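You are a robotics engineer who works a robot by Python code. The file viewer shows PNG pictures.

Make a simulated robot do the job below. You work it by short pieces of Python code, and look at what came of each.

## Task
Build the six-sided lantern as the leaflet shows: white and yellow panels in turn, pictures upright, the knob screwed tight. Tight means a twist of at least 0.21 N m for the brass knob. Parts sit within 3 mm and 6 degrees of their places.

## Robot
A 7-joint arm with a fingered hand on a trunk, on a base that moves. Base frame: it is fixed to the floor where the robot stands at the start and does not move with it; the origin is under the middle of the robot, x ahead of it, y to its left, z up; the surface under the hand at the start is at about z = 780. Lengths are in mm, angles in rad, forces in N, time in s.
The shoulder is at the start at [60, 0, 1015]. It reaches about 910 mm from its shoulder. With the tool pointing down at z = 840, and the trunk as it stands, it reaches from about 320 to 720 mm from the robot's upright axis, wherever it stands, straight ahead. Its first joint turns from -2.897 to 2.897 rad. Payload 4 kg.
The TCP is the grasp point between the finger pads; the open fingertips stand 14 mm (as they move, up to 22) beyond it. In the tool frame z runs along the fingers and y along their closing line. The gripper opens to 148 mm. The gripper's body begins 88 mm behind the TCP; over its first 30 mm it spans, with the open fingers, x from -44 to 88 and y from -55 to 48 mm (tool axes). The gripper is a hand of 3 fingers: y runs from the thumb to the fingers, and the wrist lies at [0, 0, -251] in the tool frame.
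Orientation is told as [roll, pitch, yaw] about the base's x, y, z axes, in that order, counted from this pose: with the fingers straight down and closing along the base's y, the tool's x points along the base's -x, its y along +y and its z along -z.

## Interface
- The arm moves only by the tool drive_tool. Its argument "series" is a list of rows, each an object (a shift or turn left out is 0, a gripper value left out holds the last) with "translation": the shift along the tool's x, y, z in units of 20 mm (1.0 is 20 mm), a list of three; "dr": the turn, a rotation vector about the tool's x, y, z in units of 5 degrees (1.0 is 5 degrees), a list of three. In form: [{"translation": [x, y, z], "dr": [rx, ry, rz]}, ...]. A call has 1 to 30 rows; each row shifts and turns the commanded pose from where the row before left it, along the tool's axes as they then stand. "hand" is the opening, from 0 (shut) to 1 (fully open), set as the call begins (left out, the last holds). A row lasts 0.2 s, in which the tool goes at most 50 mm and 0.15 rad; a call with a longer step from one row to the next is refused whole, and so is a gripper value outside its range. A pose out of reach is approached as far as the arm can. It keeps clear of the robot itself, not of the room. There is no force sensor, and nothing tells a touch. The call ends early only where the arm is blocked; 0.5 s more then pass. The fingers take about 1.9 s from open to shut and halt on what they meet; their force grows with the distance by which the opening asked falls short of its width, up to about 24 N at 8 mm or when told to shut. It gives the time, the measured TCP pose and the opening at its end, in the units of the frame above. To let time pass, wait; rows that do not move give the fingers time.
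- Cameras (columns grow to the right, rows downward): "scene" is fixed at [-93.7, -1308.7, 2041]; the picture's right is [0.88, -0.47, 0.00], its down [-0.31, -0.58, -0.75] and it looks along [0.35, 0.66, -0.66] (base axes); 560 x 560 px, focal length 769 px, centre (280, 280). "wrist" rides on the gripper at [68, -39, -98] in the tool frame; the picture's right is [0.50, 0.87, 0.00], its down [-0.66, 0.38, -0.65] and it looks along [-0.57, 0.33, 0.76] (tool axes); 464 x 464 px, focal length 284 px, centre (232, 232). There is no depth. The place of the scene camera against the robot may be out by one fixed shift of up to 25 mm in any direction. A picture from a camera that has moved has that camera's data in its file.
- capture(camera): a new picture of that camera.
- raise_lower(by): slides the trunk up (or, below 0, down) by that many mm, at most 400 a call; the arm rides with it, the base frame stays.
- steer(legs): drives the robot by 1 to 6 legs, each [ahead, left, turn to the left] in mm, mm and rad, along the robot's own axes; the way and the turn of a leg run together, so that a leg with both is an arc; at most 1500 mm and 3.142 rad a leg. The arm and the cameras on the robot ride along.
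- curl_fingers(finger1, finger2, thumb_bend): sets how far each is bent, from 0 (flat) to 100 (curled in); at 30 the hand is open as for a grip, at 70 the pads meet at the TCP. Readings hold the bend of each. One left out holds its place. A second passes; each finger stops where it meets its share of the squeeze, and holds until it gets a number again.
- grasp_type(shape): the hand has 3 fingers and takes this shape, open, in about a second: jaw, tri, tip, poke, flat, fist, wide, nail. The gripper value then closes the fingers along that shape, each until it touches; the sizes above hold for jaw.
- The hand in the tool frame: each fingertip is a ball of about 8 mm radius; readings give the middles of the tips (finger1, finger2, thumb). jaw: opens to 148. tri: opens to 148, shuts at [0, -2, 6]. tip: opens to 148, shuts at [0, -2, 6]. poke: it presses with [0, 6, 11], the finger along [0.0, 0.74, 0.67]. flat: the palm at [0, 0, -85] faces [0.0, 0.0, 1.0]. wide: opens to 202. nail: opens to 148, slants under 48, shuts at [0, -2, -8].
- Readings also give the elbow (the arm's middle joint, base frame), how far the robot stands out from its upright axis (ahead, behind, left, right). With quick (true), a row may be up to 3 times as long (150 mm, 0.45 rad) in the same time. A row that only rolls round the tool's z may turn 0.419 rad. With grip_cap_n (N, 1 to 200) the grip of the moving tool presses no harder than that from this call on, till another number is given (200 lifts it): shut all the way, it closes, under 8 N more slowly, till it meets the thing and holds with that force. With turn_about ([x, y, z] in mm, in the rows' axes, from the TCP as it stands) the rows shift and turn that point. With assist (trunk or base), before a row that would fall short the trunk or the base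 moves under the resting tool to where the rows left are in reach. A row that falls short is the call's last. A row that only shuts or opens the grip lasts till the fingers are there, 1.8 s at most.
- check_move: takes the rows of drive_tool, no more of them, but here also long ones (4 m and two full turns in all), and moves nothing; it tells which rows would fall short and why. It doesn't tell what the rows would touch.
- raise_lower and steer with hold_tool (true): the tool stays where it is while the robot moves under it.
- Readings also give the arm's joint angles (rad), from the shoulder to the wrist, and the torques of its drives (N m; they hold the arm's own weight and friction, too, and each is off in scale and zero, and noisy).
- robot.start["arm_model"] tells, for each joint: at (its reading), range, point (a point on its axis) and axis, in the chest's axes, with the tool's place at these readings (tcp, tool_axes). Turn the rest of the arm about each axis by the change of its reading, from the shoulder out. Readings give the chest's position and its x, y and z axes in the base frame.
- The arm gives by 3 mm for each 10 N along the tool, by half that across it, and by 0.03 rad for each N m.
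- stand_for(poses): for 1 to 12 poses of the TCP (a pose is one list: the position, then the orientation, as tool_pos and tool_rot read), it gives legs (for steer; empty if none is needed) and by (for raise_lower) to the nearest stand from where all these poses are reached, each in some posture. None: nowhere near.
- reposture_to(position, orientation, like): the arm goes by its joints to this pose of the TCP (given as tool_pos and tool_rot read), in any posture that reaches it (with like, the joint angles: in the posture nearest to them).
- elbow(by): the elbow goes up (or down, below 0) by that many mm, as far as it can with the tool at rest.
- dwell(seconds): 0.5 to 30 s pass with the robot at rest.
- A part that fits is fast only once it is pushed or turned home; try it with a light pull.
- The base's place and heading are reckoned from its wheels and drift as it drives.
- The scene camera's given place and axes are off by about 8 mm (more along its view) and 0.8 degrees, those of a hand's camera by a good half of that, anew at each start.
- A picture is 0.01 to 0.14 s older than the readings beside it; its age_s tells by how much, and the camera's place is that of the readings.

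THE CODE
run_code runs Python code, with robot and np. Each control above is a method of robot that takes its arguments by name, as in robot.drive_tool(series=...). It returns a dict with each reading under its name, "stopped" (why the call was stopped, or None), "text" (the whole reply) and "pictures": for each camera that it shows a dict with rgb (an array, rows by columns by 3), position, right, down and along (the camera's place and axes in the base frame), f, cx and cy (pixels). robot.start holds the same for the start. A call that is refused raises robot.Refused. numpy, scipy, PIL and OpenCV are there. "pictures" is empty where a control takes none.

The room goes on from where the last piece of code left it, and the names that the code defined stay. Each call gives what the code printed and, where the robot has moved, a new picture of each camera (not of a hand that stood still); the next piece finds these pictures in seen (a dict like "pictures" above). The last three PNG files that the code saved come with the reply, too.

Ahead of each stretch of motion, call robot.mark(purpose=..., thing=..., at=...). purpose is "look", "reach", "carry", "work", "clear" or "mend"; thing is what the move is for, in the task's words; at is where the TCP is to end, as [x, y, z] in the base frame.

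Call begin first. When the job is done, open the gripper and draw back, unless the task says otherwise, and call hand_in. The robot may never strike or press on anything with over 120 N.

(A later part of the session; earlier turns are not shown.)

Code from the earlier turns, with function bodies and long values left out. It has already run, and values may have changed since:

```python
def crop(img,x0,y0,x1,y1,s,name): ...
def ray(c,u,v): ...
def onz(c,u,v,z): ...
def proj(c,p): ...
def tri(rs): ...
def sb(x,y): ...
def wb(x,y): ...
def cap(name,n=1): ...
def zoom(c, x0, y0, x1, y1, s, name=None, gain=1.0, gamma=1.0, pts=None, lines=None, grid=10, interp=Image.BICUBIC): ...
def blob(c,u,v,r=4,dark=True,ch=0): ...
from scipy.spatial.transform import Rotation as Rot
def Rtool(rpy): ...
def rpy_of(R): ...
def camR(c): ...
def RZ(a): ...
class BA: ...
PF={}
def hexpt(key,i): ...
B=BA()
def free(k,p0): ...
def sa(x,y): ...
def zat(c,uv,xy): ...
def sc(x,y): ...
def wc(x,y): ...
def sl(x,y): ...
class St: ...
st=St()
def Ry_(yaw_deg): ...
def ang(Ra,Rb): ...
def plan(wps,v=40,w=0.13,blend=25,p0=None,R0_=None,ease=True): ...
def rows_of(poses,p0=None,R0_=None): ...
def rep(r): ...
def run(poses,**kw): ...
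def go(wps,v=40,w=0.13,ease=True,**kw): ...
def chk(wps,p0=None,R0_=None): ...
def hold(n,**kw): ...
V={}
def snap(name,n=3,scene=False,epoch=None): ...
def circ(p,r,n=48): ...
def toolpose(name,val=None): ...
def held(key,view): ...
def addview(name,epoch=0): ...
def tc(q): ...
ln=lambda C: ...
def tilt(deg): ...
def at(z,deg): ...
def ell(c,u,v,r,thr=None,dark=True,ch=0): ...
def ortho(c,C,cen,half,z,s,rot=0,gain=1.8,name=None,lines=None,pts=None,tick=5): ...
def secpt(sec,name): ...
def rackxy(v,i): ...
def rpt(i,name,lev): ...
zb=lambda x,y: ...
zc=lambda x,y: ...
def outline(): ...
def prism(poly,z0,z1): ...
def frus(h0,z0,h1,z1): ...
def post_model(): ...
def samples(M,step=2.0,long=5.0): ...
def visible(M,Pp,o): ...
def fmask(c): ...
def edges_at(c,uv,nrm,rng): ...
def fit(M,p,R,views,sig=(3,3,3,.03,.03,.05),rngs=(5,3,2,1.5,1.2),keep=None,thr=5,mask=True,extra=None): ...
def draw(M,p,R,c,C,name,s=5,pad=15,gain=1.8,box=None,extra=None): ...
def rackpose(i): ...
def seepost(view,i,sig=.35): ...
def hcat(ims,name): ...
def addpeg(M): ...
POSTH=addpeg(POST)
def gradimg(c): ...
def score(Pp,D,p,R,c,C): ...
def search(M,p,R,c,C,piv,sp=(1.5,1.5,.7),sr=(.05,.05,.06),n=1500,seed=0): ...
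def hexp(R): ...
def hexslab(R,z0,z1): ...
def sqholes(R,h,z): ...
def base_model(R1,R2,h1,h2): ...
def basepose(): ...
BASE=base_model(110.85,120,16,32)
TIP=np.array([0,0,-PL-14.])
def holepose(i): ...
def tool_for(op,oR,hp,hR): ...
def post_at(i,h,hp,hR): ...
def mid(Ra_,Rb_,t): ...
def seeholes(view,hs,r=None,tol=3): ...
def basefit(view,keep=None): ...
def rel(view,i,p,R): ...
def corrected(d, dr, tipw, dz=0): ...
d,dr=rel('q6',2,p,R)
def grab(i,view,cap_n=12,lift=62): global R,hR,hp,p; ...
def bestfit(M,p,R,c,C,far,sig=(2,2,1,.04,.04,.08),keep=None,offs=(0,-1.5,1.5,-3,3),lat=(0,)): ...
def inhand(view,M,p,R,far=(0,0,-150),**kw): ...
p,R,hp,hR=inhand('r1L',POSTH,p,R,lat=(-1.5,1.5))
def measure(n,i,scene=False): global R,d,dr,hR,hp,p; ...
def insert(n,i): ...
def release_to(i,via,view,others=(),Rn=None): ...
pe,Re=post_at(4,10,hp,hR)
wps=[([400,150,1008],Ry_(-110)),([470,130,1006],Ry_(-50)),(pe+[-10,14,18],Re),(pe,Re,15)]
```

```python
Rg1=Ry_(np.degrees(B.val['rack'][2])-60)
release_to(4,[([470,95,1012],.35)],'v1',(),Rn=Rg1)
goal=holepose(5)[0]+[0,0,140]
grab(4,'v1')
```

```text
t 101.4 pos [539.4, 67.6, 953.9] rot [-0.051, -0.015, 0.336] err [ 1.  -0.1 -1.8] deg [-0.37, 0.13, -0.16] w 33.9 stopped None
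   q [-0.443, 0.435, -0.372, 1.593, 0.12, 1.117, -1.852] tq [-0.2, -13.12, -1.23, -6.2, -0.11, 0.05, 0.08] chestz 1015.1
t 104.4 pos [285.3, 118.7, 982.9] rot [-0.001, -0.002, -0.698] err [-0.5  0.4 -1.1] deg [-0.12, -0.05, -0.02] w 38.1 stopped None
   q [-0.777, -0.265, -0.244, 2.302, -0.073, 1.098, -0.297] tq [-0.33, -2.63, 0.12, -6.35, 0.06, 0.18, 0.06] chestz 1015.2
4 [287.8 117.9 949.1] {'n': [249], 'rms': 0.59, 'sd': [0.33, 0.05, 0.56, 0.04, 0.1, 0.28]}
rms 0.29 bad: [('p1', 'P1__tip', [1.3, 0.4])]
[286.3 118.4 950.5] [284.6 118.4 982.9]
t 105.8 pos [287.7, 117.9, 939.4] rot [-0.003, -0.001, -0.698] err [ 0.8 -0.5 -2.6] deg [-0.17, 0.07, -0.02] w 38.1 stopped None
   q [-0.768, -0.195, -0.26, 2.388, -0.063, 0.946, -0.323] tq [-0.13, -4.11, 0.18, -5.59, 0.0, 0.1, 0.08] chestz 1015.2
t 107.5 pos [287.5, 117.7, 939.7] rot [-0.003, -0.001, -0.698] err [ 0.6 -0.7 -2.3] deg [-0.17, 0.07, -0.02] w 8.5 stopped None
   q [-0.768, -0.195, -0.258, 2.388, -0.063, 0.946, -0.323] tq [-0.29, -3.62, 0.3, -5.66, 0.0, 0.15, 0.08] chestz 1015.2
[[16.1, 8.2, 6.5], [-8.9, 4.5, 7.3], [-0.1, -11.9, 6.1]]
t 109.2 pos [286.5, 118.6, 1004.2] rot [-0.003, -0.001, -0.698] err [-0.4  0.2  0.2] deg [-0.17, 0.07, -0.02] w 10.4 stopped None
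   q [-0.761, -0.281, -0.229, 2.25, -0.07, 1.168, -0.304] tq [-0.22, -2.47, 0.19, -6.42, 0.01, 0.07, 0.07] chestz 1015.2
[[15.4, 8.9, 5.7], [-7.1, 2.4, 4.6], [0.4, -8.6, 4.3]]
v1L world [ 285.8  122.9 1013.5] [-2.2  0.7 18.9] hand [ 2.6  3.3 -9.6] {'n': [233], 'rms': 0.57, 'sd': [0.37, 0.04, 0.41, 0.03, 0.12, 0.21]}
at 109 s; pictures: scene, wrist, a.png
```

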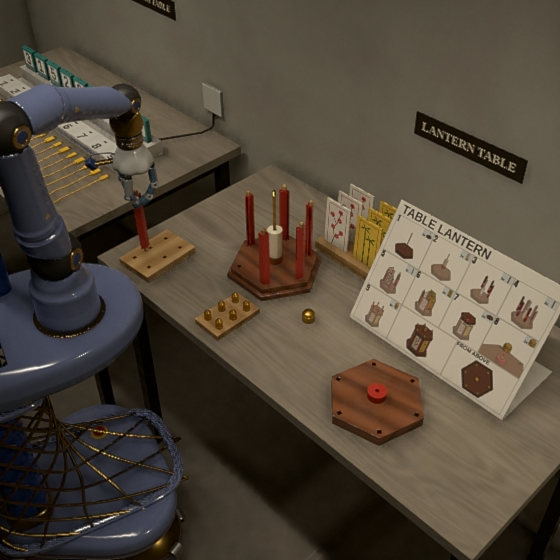

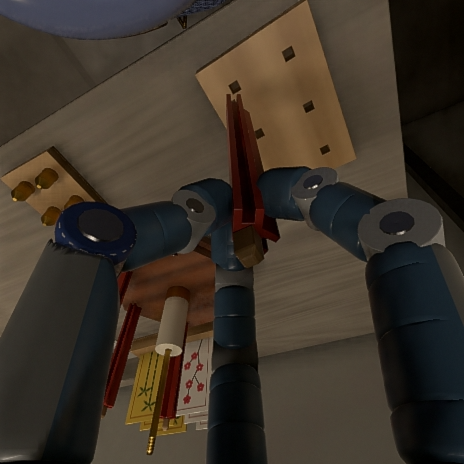

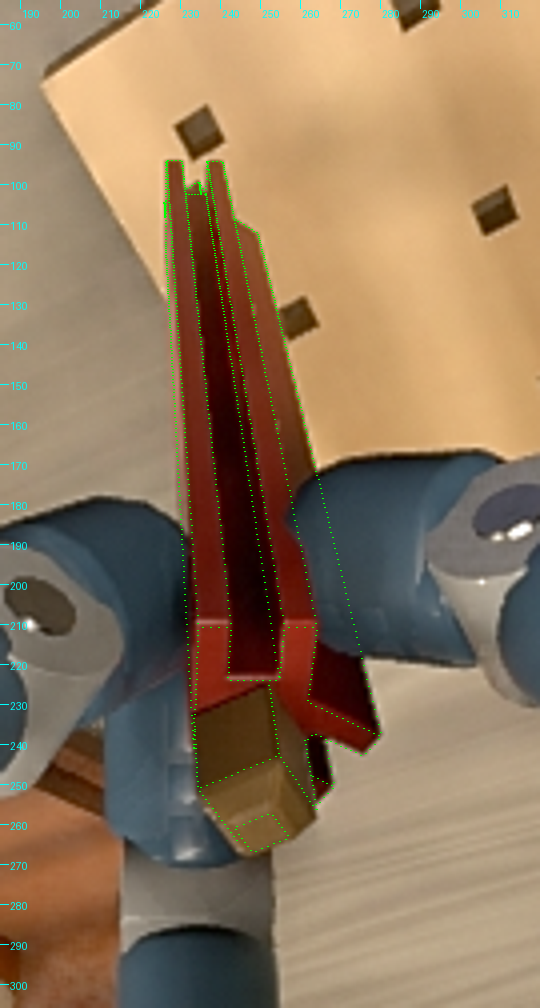

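```python
pe,Re=post_at(5,10,hp,hR);print(pe,np.degrees(rpy_of(Re)))
wps=[([380,60,1004],Ry_(-105)),(pe+[-14,6,16],Re),(pe,Re,15)]
go(wps,v=42,w=.145)
measure('v2',5)
```

```text
[475.8   2.8 977.8] [   1.6    1.5 -162. ]
t 113.3 pos [477.3, 2.4, 976.4] rot [0.029, 0.025, -2.83] err [ 1.5 -0.4 -1.4] deg [-0.09, 0.06, -0.15] w 9.6 stopped None
   q [-0.431, 0.22, -0.475, 1.831, 0.093, 1.084, 1.187] tq [-0.46, -10.17, -0.67, -6.01, -0.1, -0.05, 0.12] chestz 1015.2
v2 world [479.5  -1.2 984.7] [   0.4    0.4 -101.2] hand [ 1.8  4.7 -8.5] {'n': [193], 'rms': 0.62, 'sd': [0.24, 0.38, 0.49, 0.21, 0.15, 0.24]}
base shift [-1.4, -0.31, -0.11] [59] | hole-tip [-3.27, 0.49, -7.17] rot needed [-0.32, 0.48, -1.95]
at 113 s; pictures: scene, wrist, a.png
```

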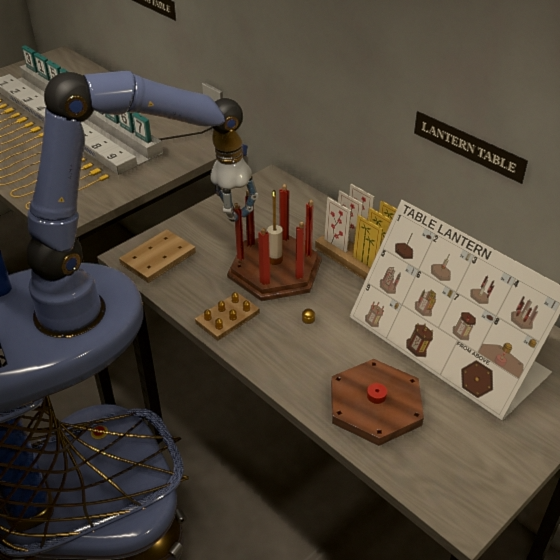

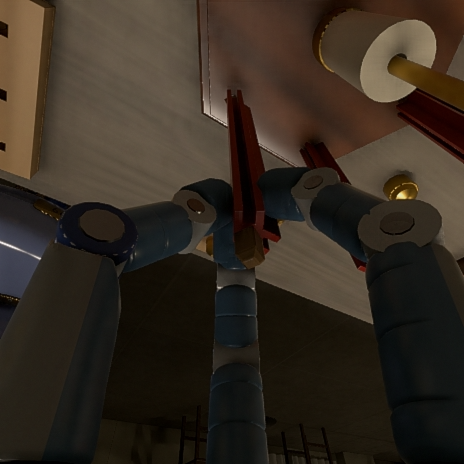

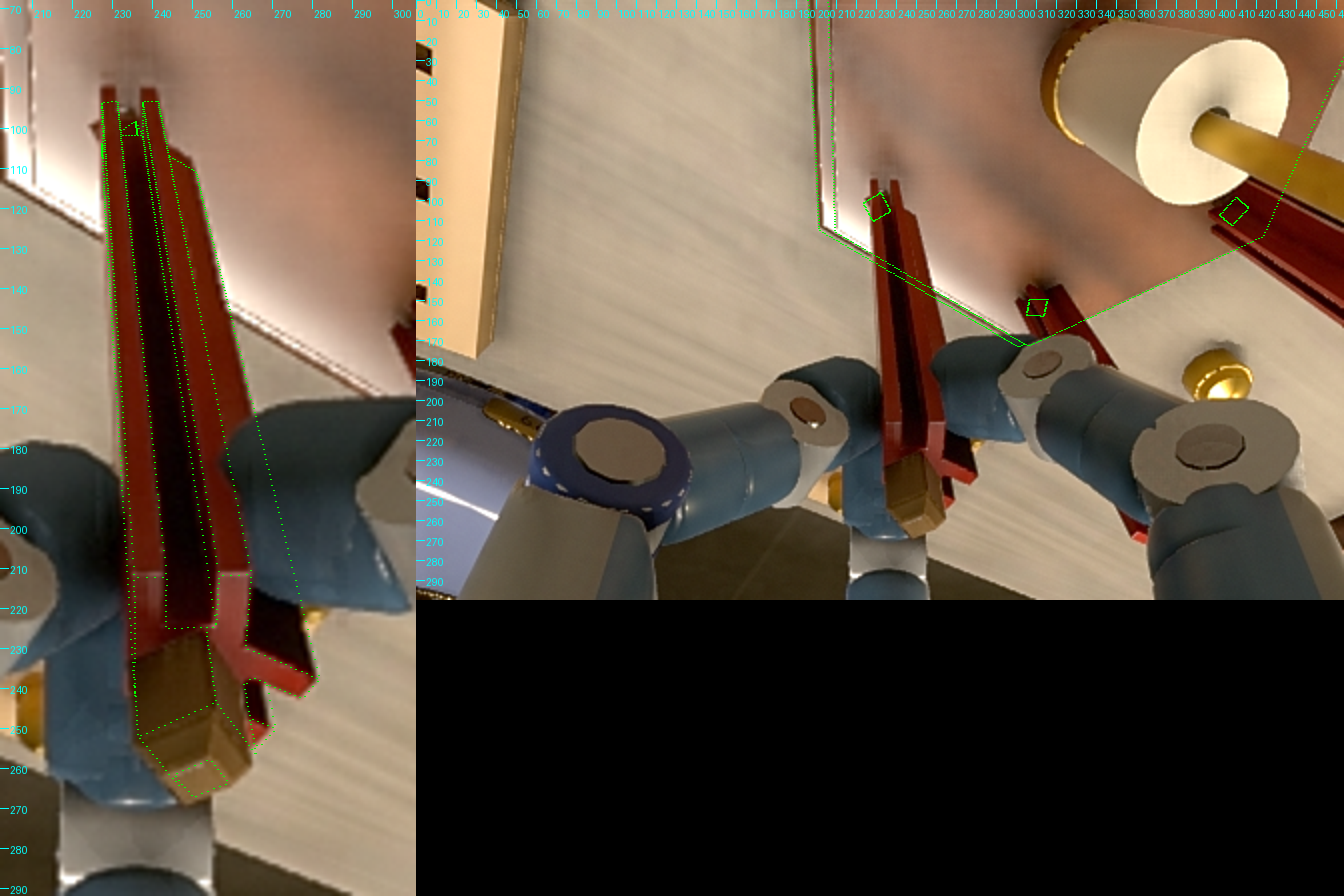

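```python
def bestfit(M,p,R,c,C,far,sig=(2,2,1,.04,.04,.08),keep=None,offs=(0,-1.5,1.5,-3,3),lat=(0,)):
    gradimg(c);Pp,D=samples(M);ok=visible(M,Pp,R.T@(C['position']-p));Pp,D=Pp[ok],D[ok]
    rad=p-C['position'];rad[2]=0;rad/=np.linalg.norm(rad);tn=np.cross([0,0,1],rad);best=None
    for stage in(0,1):
        if best: p,R=best[1:3]
        fw=p+R@np.array(far,float);fix,mov=(fw,p) if stage==0 else (p,fw);k=1 if stage==0 else 1.5
        for o,l in [(o,0) for o in offs]+[(0,l) for l in lat if l]:
            a=mov-fix;b=a+(rad*o+tn*l)*k;Q=Rot.from_rotvec(np.cross(a,b)/np.linalg.norm(a)/np.linalg.norm(b)).as_matrix()
            q,Rq,inf=fit(M,fix+Q@(p-fix),Q@R,[(c,C)],sig=sig,rngs=(3,2,1.5,1.2),keep=keep);s_=score(Pp,D,q,Rq,c,C)
            if best is None or s_>best[0]: best=(s_,q,Rq,inf)
    return best[1:]
n='v2';c=V[n];C=B.cam(n)
p,R,hp,hR=inhand(n,POSTH,p,R,sig=(2,2,.8,.04,.04,.08),lat=(-2,2));d,dr=rel(n,5,p,R)
print('by readings',holepose(5)[0]-(p+R@TIP))
hcat([draw(POSTH,p,R,c,C,None,4,pad=25),draw(BASE,*basefit(n)[:2],c,C,None,8,box=(190,70,260,150)),draw(BASE,*basepose(),c,C,None,8,box=(190,70,260,150))],'a.png')
sc_=cap('scene',4);draw(POSTH,p,R,sc_,B.cam('S0'),'b.png',12,pad=10,gain=1.4,extra=[proj(B.cam('S0'),holepose(5)[0])])
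```

```text
v2 world [479.3  -0.9 984.7] [   0.7    1.3 -102.3] hand [ 1.8  4.5 -8.5] {'n': [197], 'rms': 0.54, 'sd': [0.22, 0.35, 0.43, 0.11, 0.07, 0.23]}
base shift [-1.4, -0.31, -0.11] [59] | hole-tip [-4.67, -1.89, -7.25] rot needed [-1.08, 1.03, -0.89]
by readings [-3.2 -1.6 -7.2]
at 113 s; pictures: a.png, b.png
```

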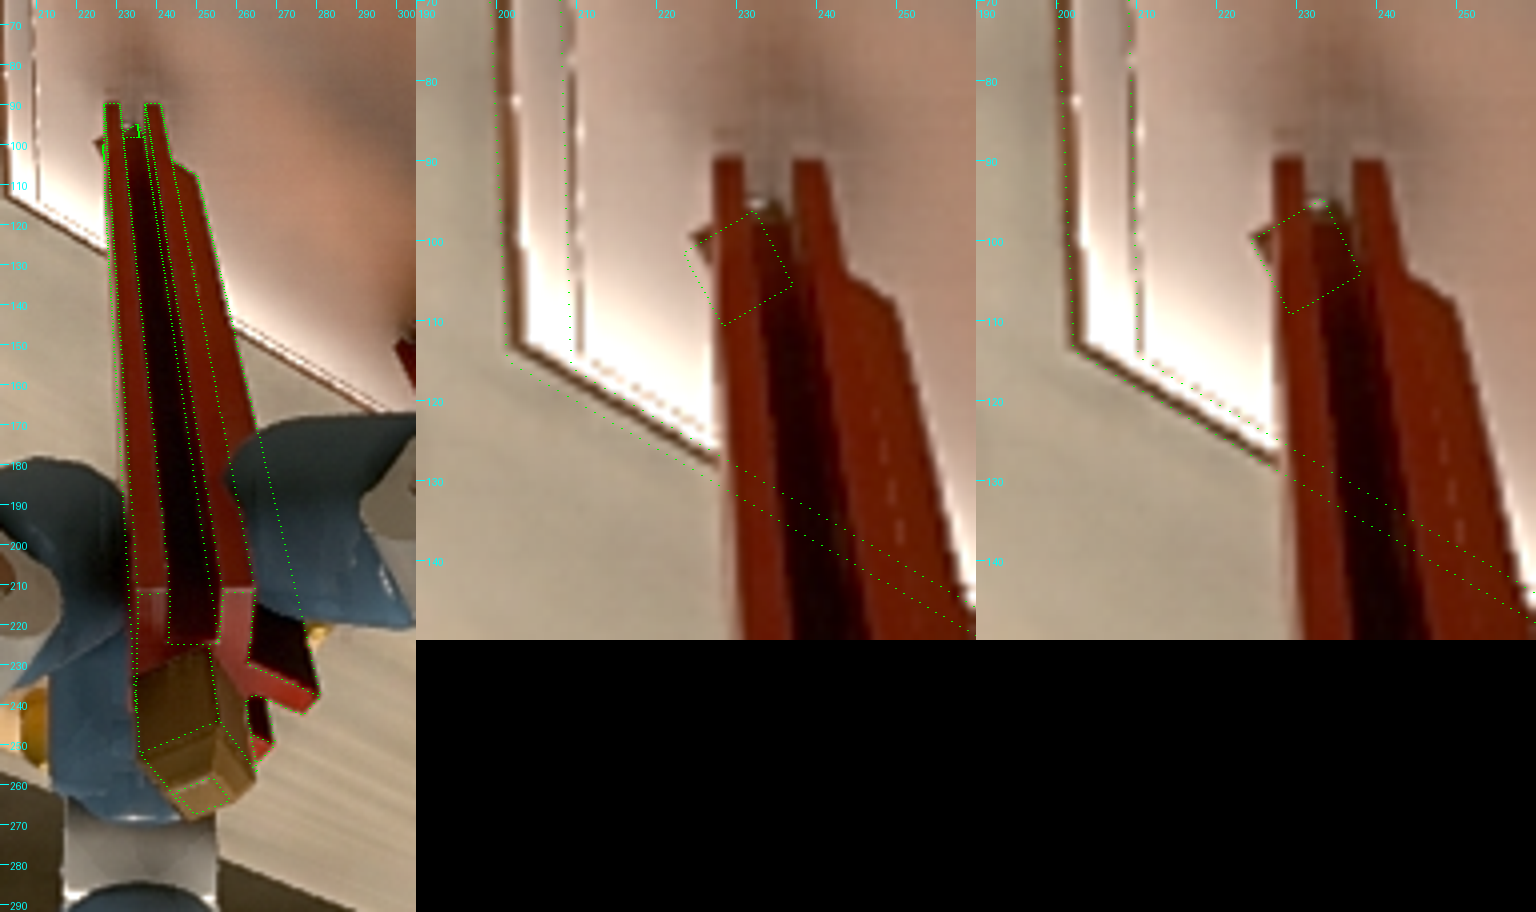

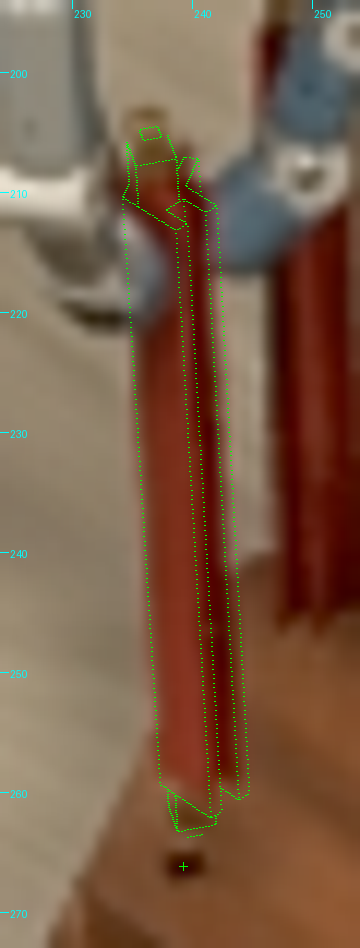

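```python
d[:2]=[-3.3,-1.2]
robot.mark(purpose='work',thing='post',at=[float(st.p[0]),float(st.p[1]),954.])
pc,Rc=corrected(d,dr,p+R@TIP);dz=963.3-p[2]
go([(pc+[0,0,d[2]+5],Rc,4),(pc+[0,0,d[2]-6],Rc,4),(pc+[0,0,dz-3.0],Rc,5)])
measure('v3',5,scene=True)
```

```text
t 115.0 pos [475.6, 5.5, 953.8] rot [0.041, 0.005, -2.839] err [0.3 0.8 0.4] deg [-0.01, -0.08, 0.22] w 9.6 stopped None
   q [-0.435, 0.258, -0.466, 1.861, 0.091, 1.037, 1.206] tq [-0.18, -8.57, -0.54, -4.88, 0.13, 0.03, 0.05] chestz 1015.3
v3 world [478.4   2.8 963.6] [   0.2   -1.2 -102.2] hand [ 2.9  3.5 -9.8] {'n': [207], 'rms': 0.63, 'sd': [0.2, 0.31, 0.41, 0.19, 0.14, 0.21]}
base shift [-0.53, -0.91, 0.09] [53] | hole-tip [0.16, 0.37, 14.12] rot needed [1.25, -0.07, -0.94]
at 115 s; pictures: scene, wrist, a.png
```

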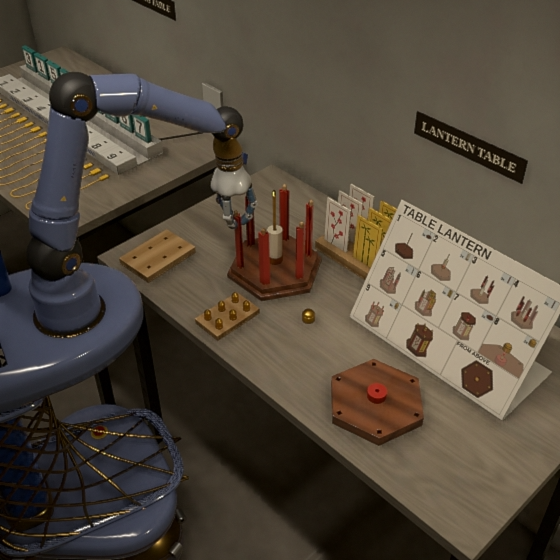

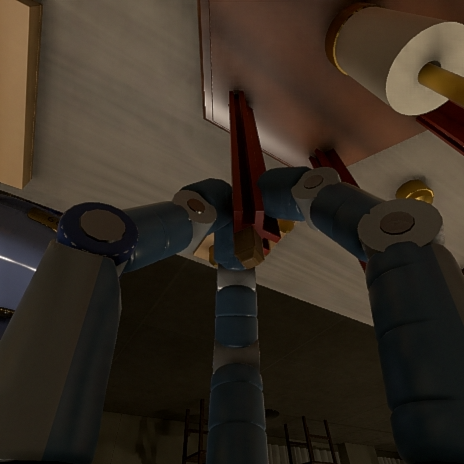

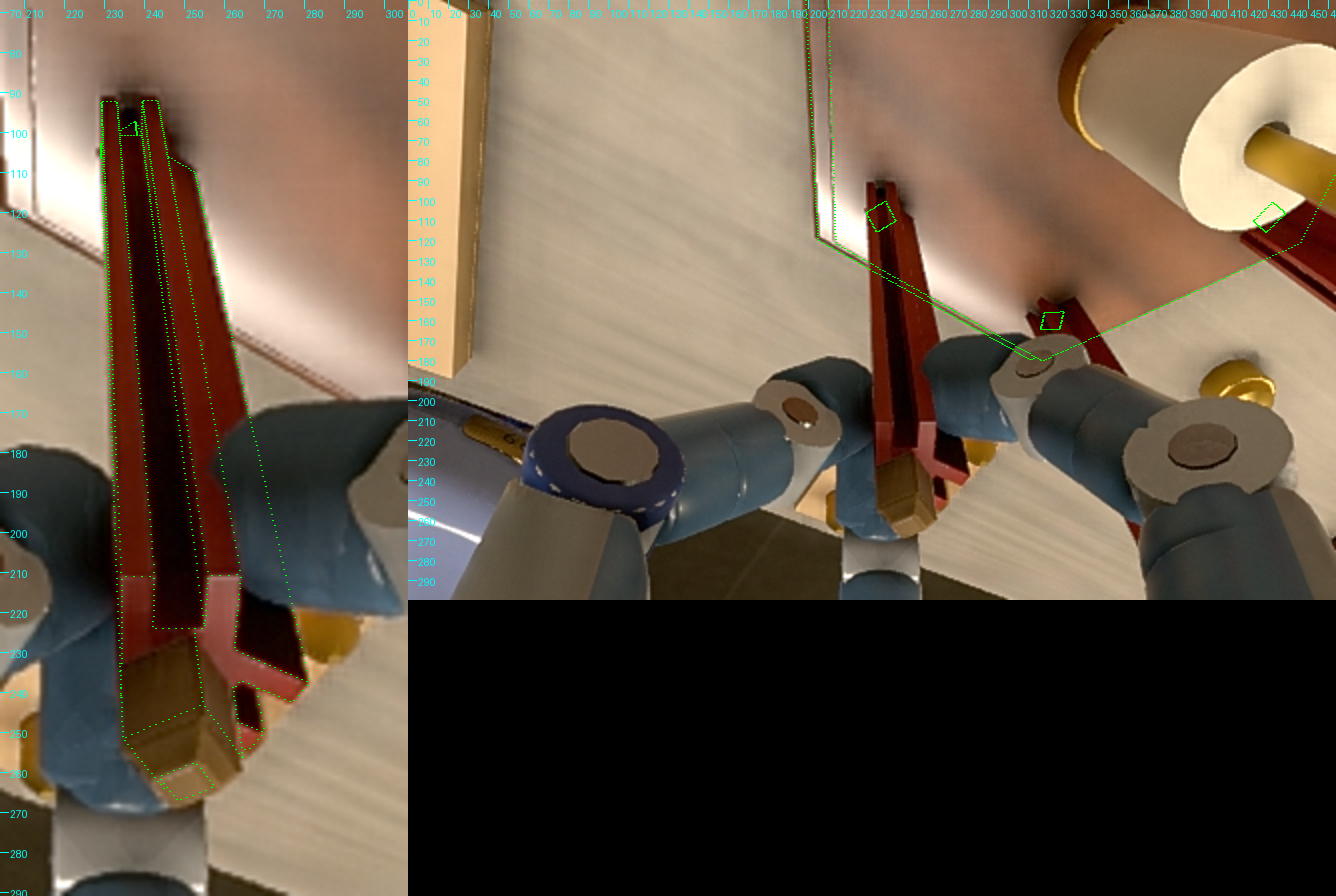

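```python
go([(st.p+[0,-2.3,-1.0],st.R,3)])
robot.mark(purpose='clear',thing='post',at=[476,0,1050])
q1=st.p+[0,0,1.5];run([(q1,st.R)]*3,hand=0.25)
go([(st.p-st.R[:,2]*50,st.R,22),([470,-10,1050],Ry_(-125))],v=30)
c=snap('w1',scene=True);addview('w1');print(st.last['stands out'])
zoom(V['sw1'],215,170,335,305,8,'a.png',1.4,lines=[proj(B.cam('S0'),np.array([B.pt('h%d'%i),B.pt('h%d'%i)+[0,0,164]])) for i in range(6)])
zoom(V['q1'],290,30,464,260,5,'b.png',1.8)
zoom(V['s3'],90,200,280,410,5,'c.png',1.8)
```

```text
t 115.8 pos [475.7, 3.4, 952.3] rot [0.041, 0.007, -2.839] err [ 0.4  1.  -0.1] deg [0.03, -0.19, 0.22] w 9.7 stopped None
   q [-0.431, 0.257, -0.468, 1.864, 0.091, 1.033, 1.203] tq [-0.27, -8.54, -0.6, -4.19, 0.09, 0.06, 0.06] chestz 1015.3
t 116.8 pos [474.0, 2.5, 950.8] rot [0.041, 0.003, -2.839] err [-1.3  0.1 -3.1] deg [-0.04, 0.03, 0.22] w 30.3 stopped None
   q [-0.429, 0.255, -0.468, 1.864, 0.091, 1.035, 1.199] tq [-0.32, -9.96, -0.92, -6.15, 0.0, 0.07, 0.08] chestz 1015.2
t 119.1 pos [469.4, -10.3, 1048.9] rot [-0.001, 0.001, -2.183] err [-0.6 -0.3 -1.1] deg [0.08, 0.01, -0.08] w 36.7 stopped None
   q [-0.335, 0.162, -0.414, 1.665, 0.07, 1.328, 0.525] tq [-0.48, -8.8, -0.61, -6.62, 0.04, 0.09, 0.11] chestz 1015.2
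[534.0, 285.0, 310.0, 261.0]
at 119 s; pictures: scene, wrist, a.png, b.png, c.png
```

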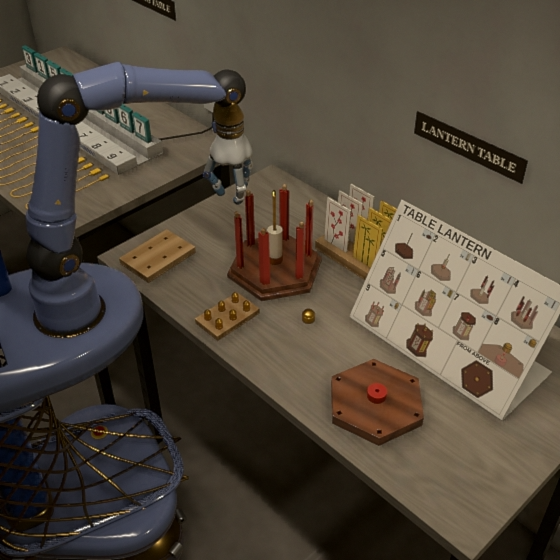

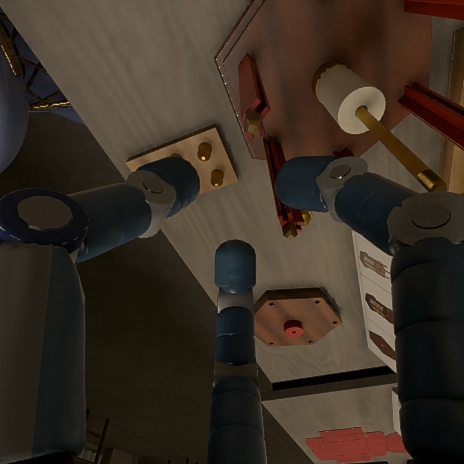

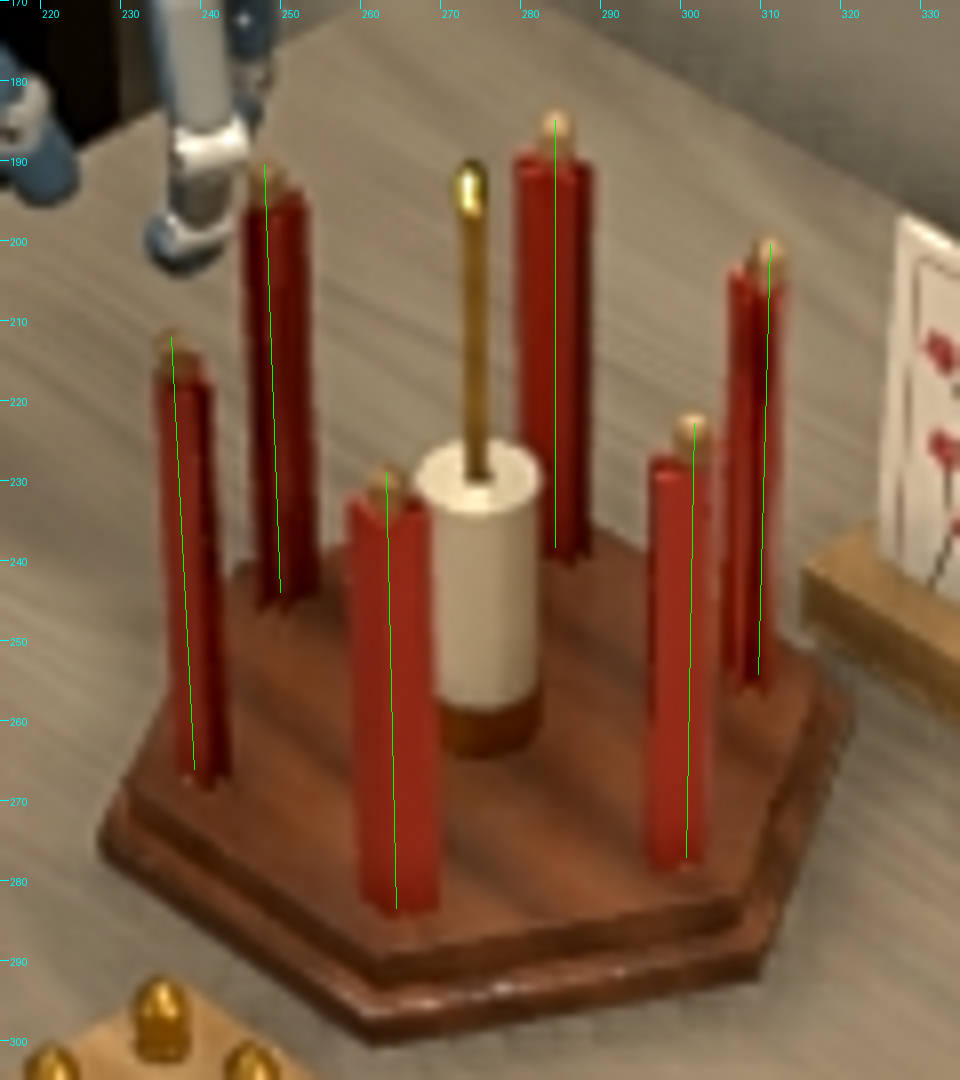

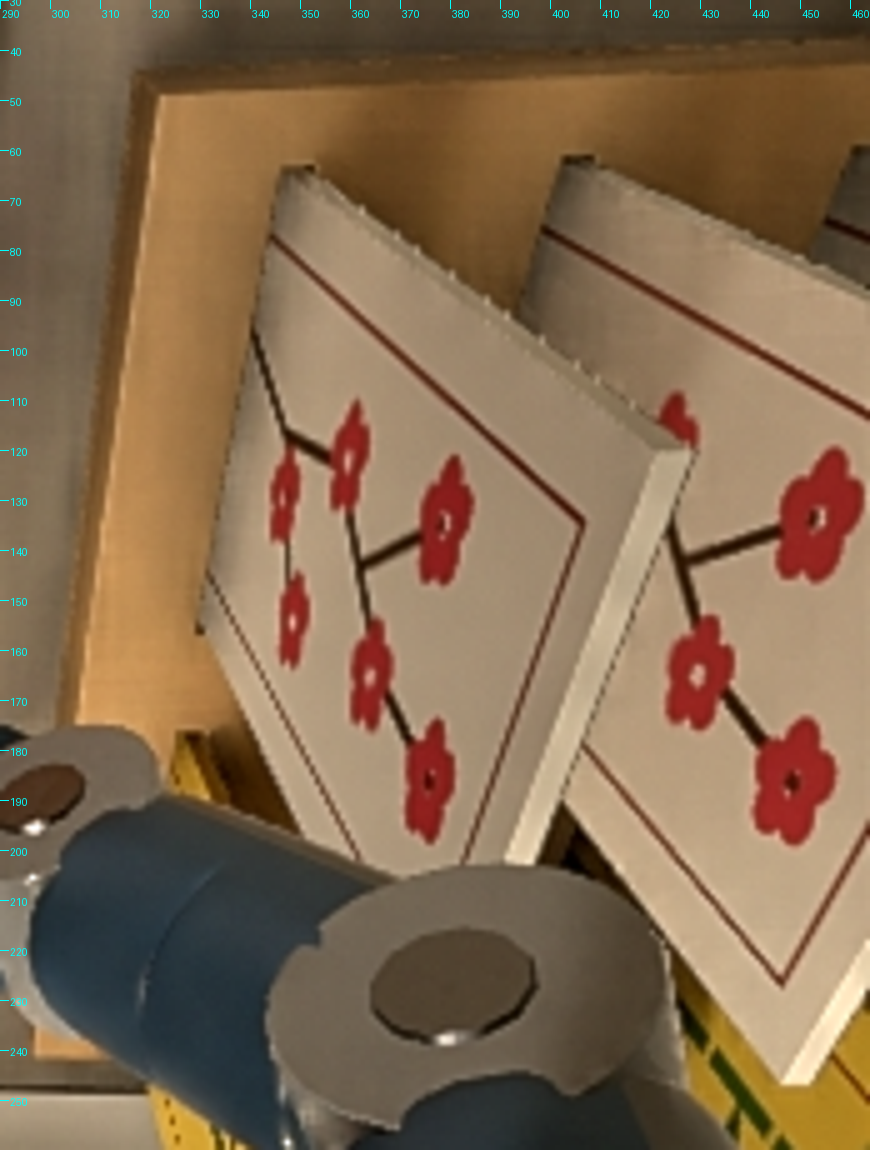

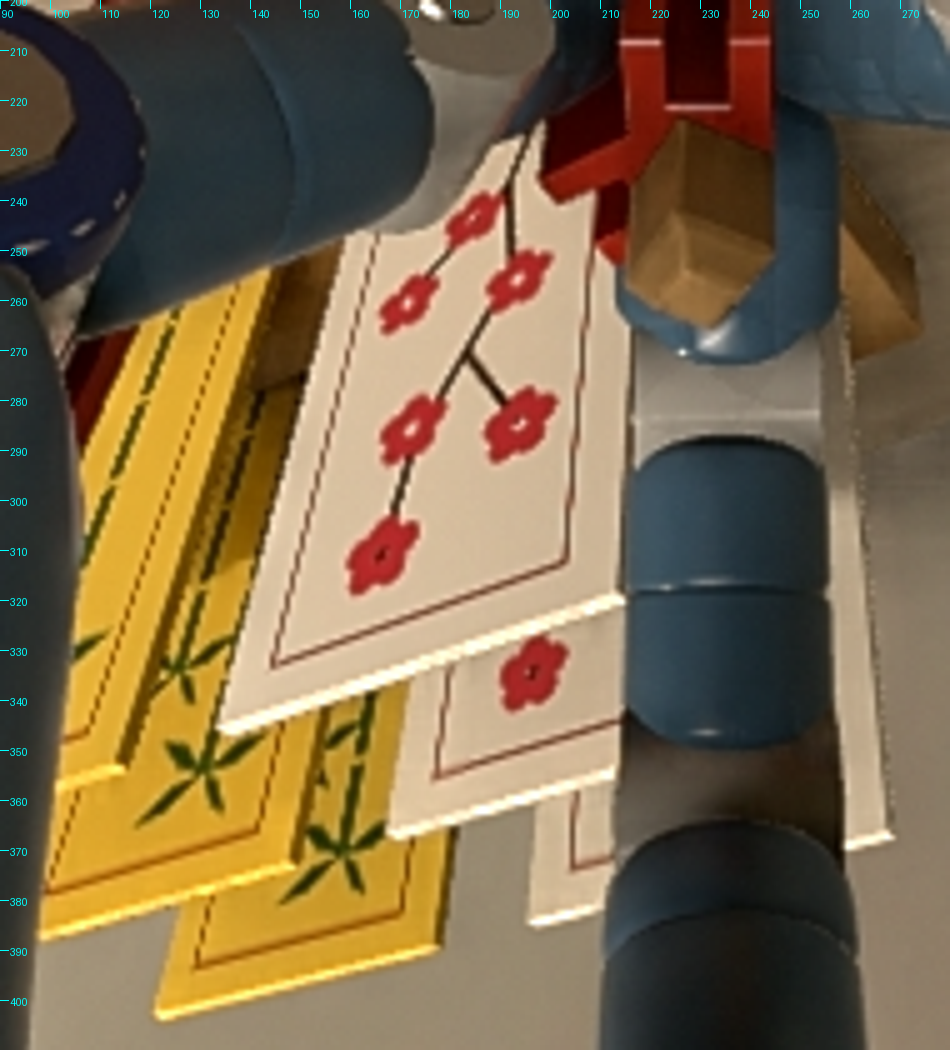

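```python
# panel frame: x along width to the right as seen from the picture side's viewer, y away from the robot, z up; origin top middle
def pan_xy(v,j):
    x,y,th,du,dv=v['prack'];return np.array([x,y])+RZ(th)[:2,:2]@[(j%3)*du,-(j//3)*dv]
def ppt(j,name):
    k='N%d_%s'%(j,name)
    def f(v):
        W,T,zt,ins,inz=v['pan'];th=v['prack'][2];side=1 if name[0]=='L' else -1
        q={'f':[-T/2,side*W/2,zt],'b':[T/2,side*W/2,zt],'r':[-T/2,side*(W/2-ins),zt-inz],'s':[-T/2,side*W/2,v['prz'][0]]}[name[1]]
        e=v['nd%d'%j];return np.r_[pan_xy(v,j),0]+RZ(th)@(np.array(q)+np.r_[e*(name[1]!='s'),0])
    PF[k]=f;return k
B.add('prack',[737,-33,.29,42,98]);B.add('pan',[76,3,932,10,10]);B.add('prz',[810])
for j in range(6):B.add('nd%d'%j,[0,0],[1.5,.5])
f1=lambda x,y:(290+x/5,30+y/5);f2=lambda x,y:(90+x/5,200+y/5)
for j,nm,q in[(0,'Lf',(652,452)),(0,'Lb',(697,448)),(0,'Lr',(585,521)),(0,'Ls',(282,172)),(0,'Rs',(205,626)),(1,'Rr',(783,986)),(1,'Rf',(781,1084)),(1,'Rb',(808,1084)),(1,'Ls',(563,165))]:B.see('q1',ppt(j,nm),f1(*q),.5 if nm[1]!='s' else 1)
for j,nm,q in[(0,'Rf',(219,724)),(0,'Rb',(226,735)),(0,'Lf',(622,593)),(0,'Rr',(272,667)),(0,'Lr',(567,561)),(1,'Rf',(387,830)),(1,'Rr',(435,778)),(2,'Rf',(530,917)),(2,'Lf',(890,831)),(2,'Rr',(572,869)),(3,'Lf',(119,765)),(4,'Lf',(292,860)),(4,'Rf',(38,933)),(4,'Lr',(257,830)),(5,'Lf',(436,943)),(5,'Rf',(155,1013)),(5,'Rr',(196,968)),(5,'Lr',(401,910))]:B.see('s3',ppt(j,nm),f2(*q),.5)
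for j,nm,q in[(3,'Lf',(326,706)),(3,'Rf',(50,678)),(3,'Rr',(92,651)),(3,'Lr',(298,671)),(0,'Rr',(440,686))]:B.see('W0',ppt(j,nm),wc(*q),.5)
for j,nm,q in[(0,'Lf',(221,215)),(0,'Rf',(402,327)),(1,'Lf',(315,164)),(2,'Lf',(405,113)),(2,'Rf',(594,214)),(3,'Lf',(467,364)),(3,'Rf',(654,468)),(4,'Lf',(559,304)),(5,'Lf',(647,248))]:B.see('S0',ppt(j,nm),sc(*q),.6)
for n,hs in[('q1',(0,1)),('r2',(0,5)),('t2',(4,5))]: seeholes(n,hs)
B.solve();B.show('prack','pan','prz','nd0','nd1','nd2','nd3','nd4','nd5','W','base','tz')
print([pan_xy(B.val,j) for j in range(6)])
Sc=B.cam('S0')
for n,pts in[('W0',[(0,20),(200,72),(415,133)]),('w1',[(0,5),(130,162)]),('p1',[(65.5,0),(80,150)])]: print(n,[onz(B.cam(n),*q,781.5) for q in pts])
print([onz(Sc,*q,781.5) for q in [(98,256),(143,293),(260,394),(480,550)]])
zoom(V['t2'],130,270,360,464,5,'a.png',2.2,.7)
zoom(V['p2'],0,150,300,464,4,'b.png',2.2,.7)
zoom(V['sw1'],0,230,220,560,4,'c.png',1.8,.8)
```

```text
holes [(0, [0.5, 0.7]), (1, [0.2, 0.6])]
holes [(0, [0.5, 0.5]), (5, [0.4, 0.5])]
holes [(4, [0.7, 0.2]), (5, [0.8, 0.4])]
rms 0.47 bad: [('p1', 'P1__tip', [1.3, 0.3]), ('s3', 'N0_Rb', [1.4, -0.0]), ('s3', 'N4_Rf', [-6.9, 1.9]), ('s3', 'N4_Lr', [1.3, -0.1])]
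prack [735.9142, -33.4014, 0.2797, 43.1892, 99.1282] +- [0.8939, 0.4899, 0.0042, 0.6507, 0.5661]
pan [76.6753, 3.4379, 933.8584, 9.3733, 7.483] +- [0.3476, 0.2354, 0.8674, 0.1829, 0.1928]
prz [801.2195] +- [2.4058]
nd0 [2.6466, 0.5459] +- [0.7884, 0.3579]
nd1 [1.306, 0.2804] +- [0.6384, 0.3807]
nd2 [0.544, 0.2892] +- [0.9947, 0.4083]
nd3 [3.3981, -0.0119] +- [0.9314, 0.4222]
nd4 [1.62, 0.1938] +- [0.7629, 0.4252]
nd5 [0.0052, -0.1812] +- [1.0077, 0.4283]
W [-1.9117, -0.2816, 7.7527, -0.0008, 0.0002, -0.0055] +- [0.2524, 0.6091, 0.6129, 0.0009, 0.0009, 0.001]
base [566.5133, -19.974, 813.3022, 90.0172, -2.3248] +- [0.2403, 0.244, 0.798, 0.0919, 0.0013]
tz [781.5131] +- [1.3159]
[array([735.9, -33.4]), array([777.4, -21.5]), array([818.9,  -9.6]), array([ 763.3, -128.7]), array([ 804.8, -116.8]), array([ 846.3, -104.8])]
W0 [array([ 391. , -452.9,  781.5]), array([ 332.7, -263.4,  781.5]), array([259.1,  -4.7, 781.5])]
w1 [array([242.2,  70. , 781.5]), array([ 316.6, -105.9,  781.5])]
p1 [array([221.7, 146.8, 781.5]), array([260.5,   8.3, 781.5])]
[array([191.7, 240.6, 781.5]), array([245. ,  53.7, 781.5]), array([ 354.1, -361.6,  781.5]), array([ 537.8, -860.5,  781.5])]
at 119 s; pictures: a.png, b.png, c.png
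```

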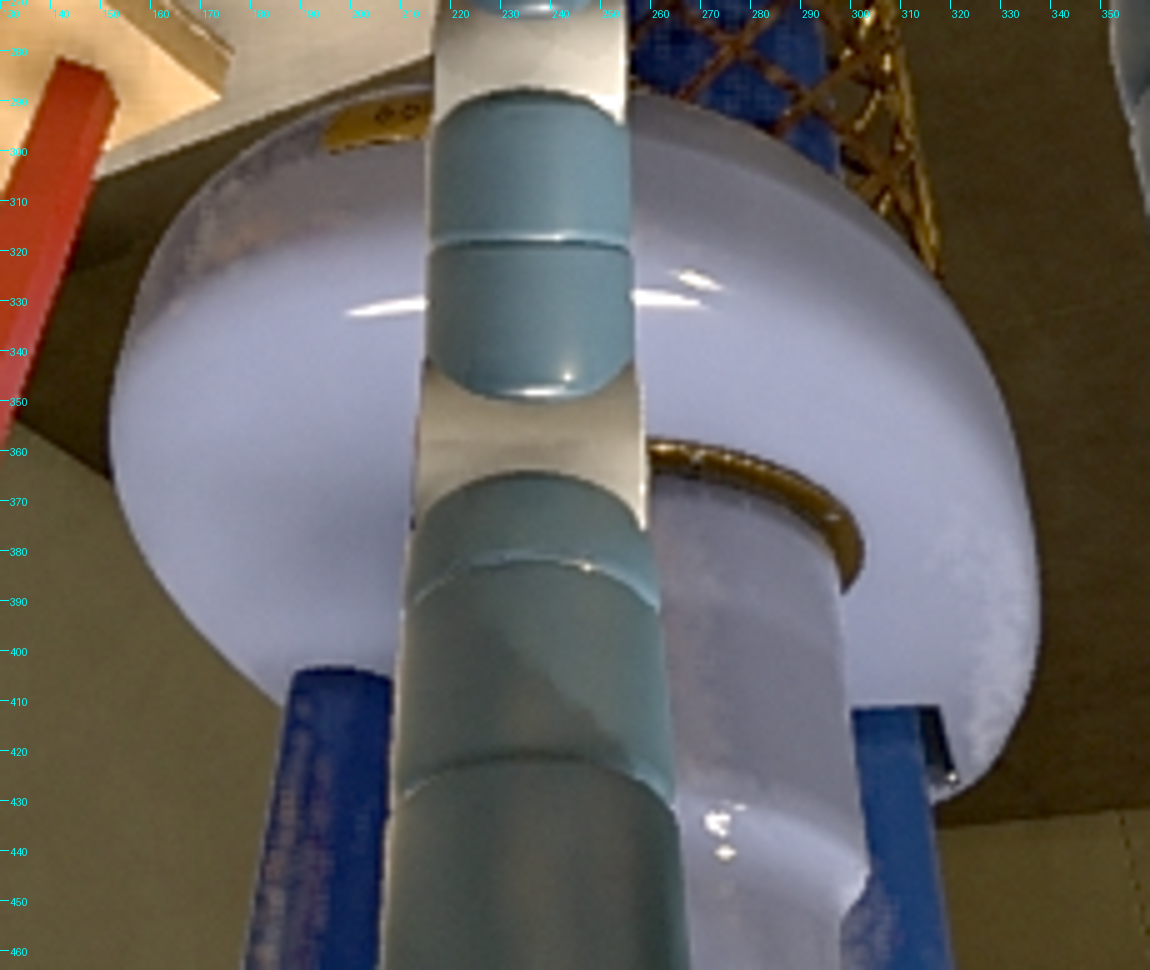

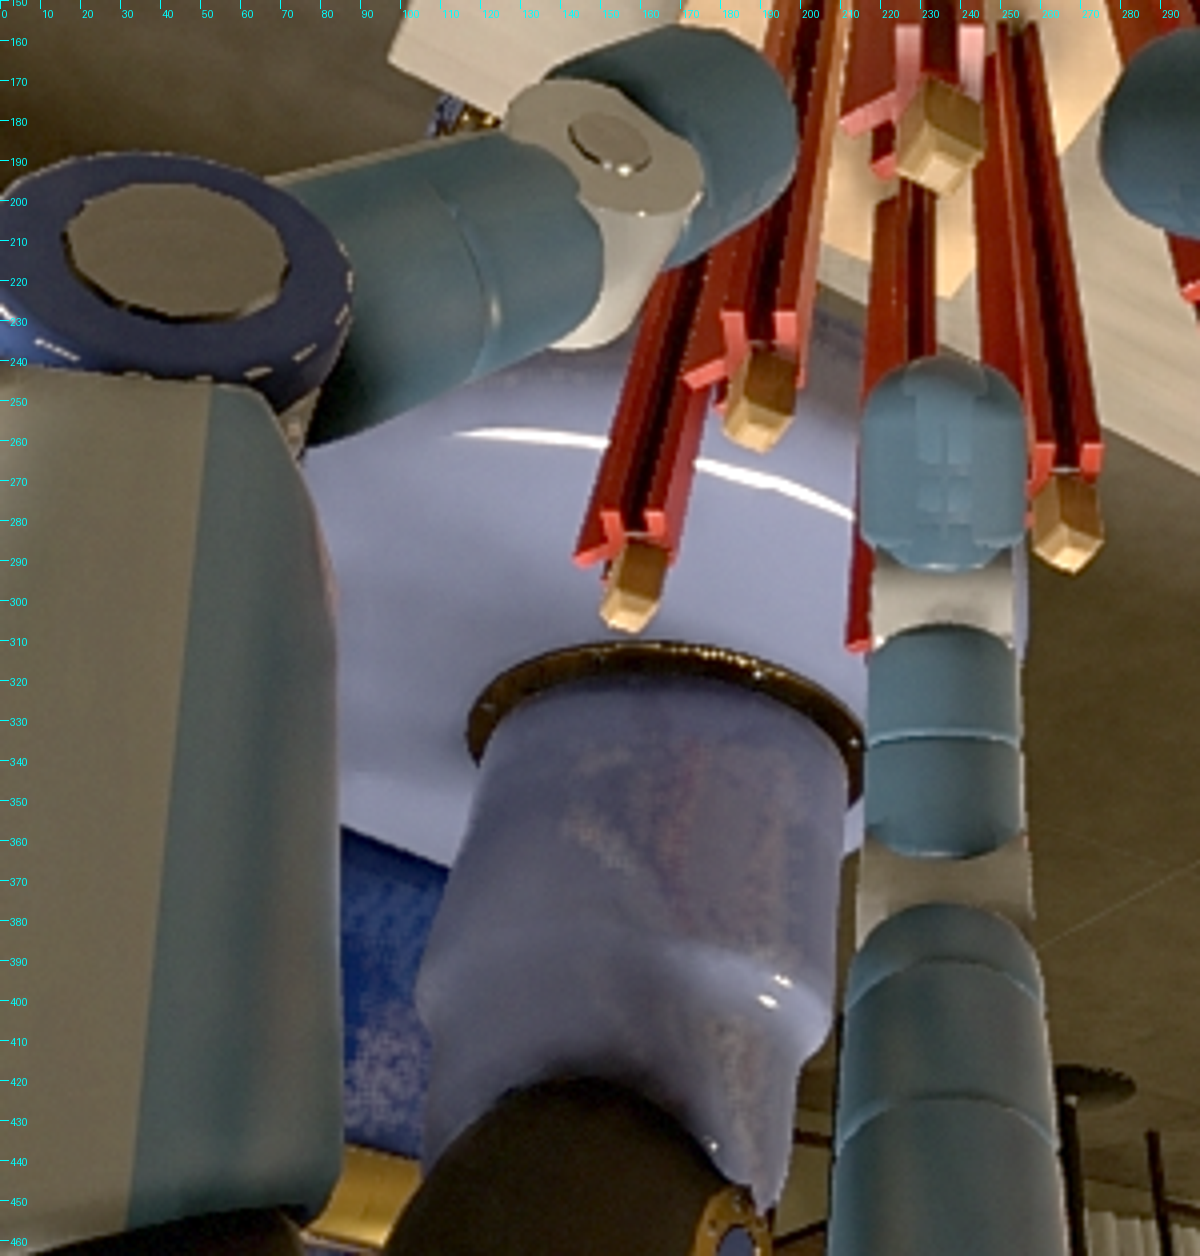

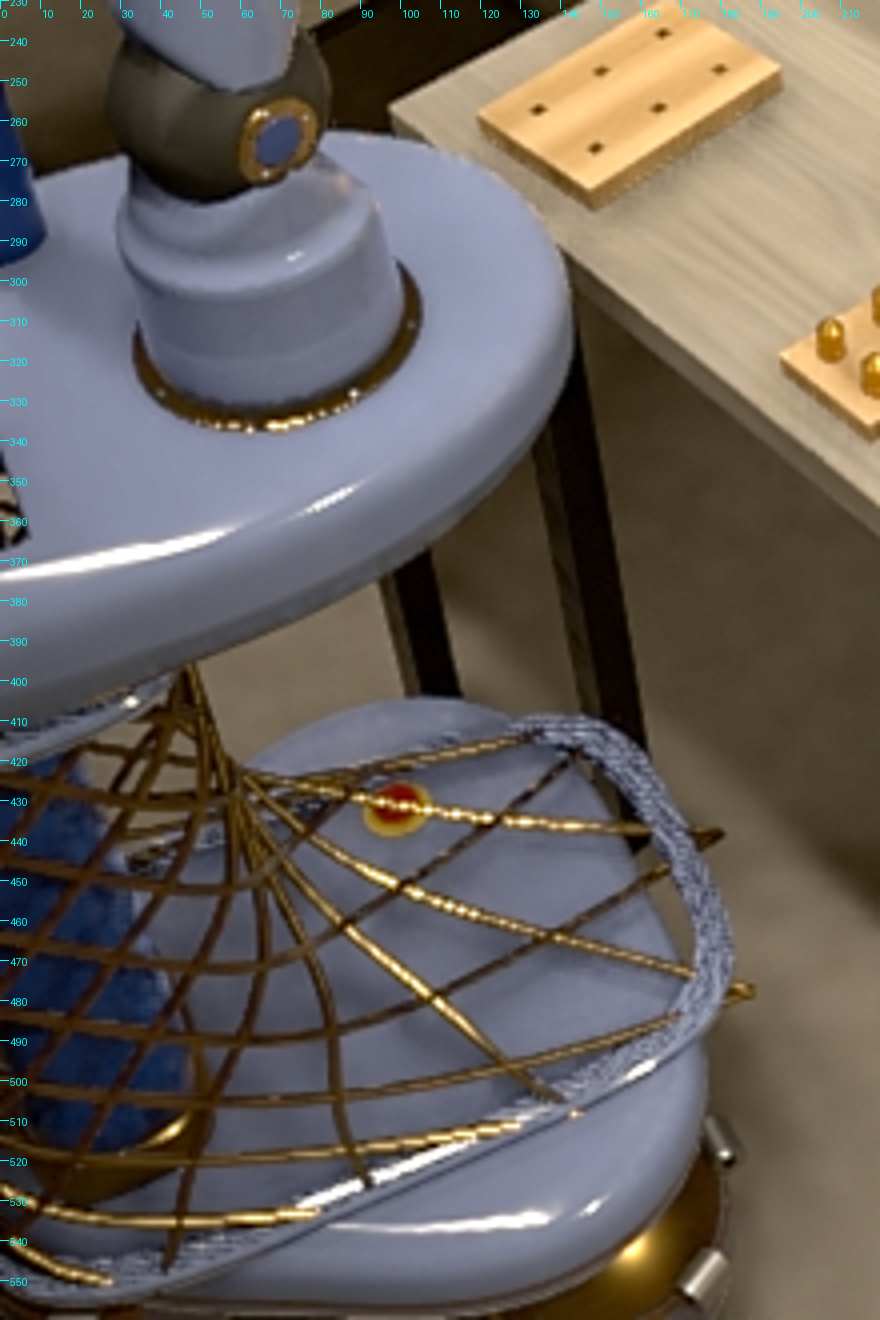

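```python
B.obs=[o for o in B.obs if not(o[0]=='s3' and o[1]=='N4_Rf')]
def ony(c,uv,y=0):
    o,d=ray(c,*uv);return o+d*(y-o[1])/d[1]
for q in[(45,396),(58,422),(100,432),(180,438),(183,465),(143,310),(135,340),(176,510),(20,470),(48,500)]:print(q,ony(Sc,q))
print('deck rim',[onz(Sc,*q,815) for q in[(143,320),(135,290),(130,350),(100,372)]])
C=B.cam('p1');print([onz(C,*q,812) for q in[(47,35),(55,70),(57,90)]])
print('leg',ony(Sc,(150,380),215),ony(Sc,(155,410),215))
P6=[list(pan_xy(B.val,j))+[925,0,0,-1.29] for j in(0,2,5)]+[[554,-499,825,0,0,-1.3],[490,-40,1120,0,0,-1.3],[640,0,1120,0,0,-1.3]]
print(robot.stand_for(poses=P6)['text'])
zoom(V['a1'],250,255,330,390,8,'a.png',1.6);zoom(V['a2'],335,370,425,450,10,'b.png',1.6)
```

```text
(45, 396) [-43.   0. 615.]
(58, 422) [-32.3   0.  509.7]
(100, 432) [ 59.7   0.  413.4]
(180, 438) [268.7   0.  258.2]
(183, 465) [265.8   0.  130.5]
(143, 310) [225.1   0.  778.8]
(135, 340) [193.5   0.  692.4]
(176, 510) [222.8   0.  -77.3]
(20, 470) [-154.     0.   388.5]
(48, 500) [-116.     0.   225.2]
deck rim [array([204.6, -69.1, 815. ]), array([222.8,  35.8, 815. ]), array([ 147.3, -144.2,  815. ]), array([  69.9, -175.3,  815. ])]
[array([223.6, 122.5, 812. ]), array([233.4,  97.9, 812. ]), array([237.6,  80.9, 812. ])]
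leg [262.8 215.  291.5] [262.  215.  151.4]
legs: [[300.0, -150.0, 0.0], [0.0, 0.0, 0.262]]
by: 100.0
at 119 s; pictures: scene, wrist, a.png, b.png
```

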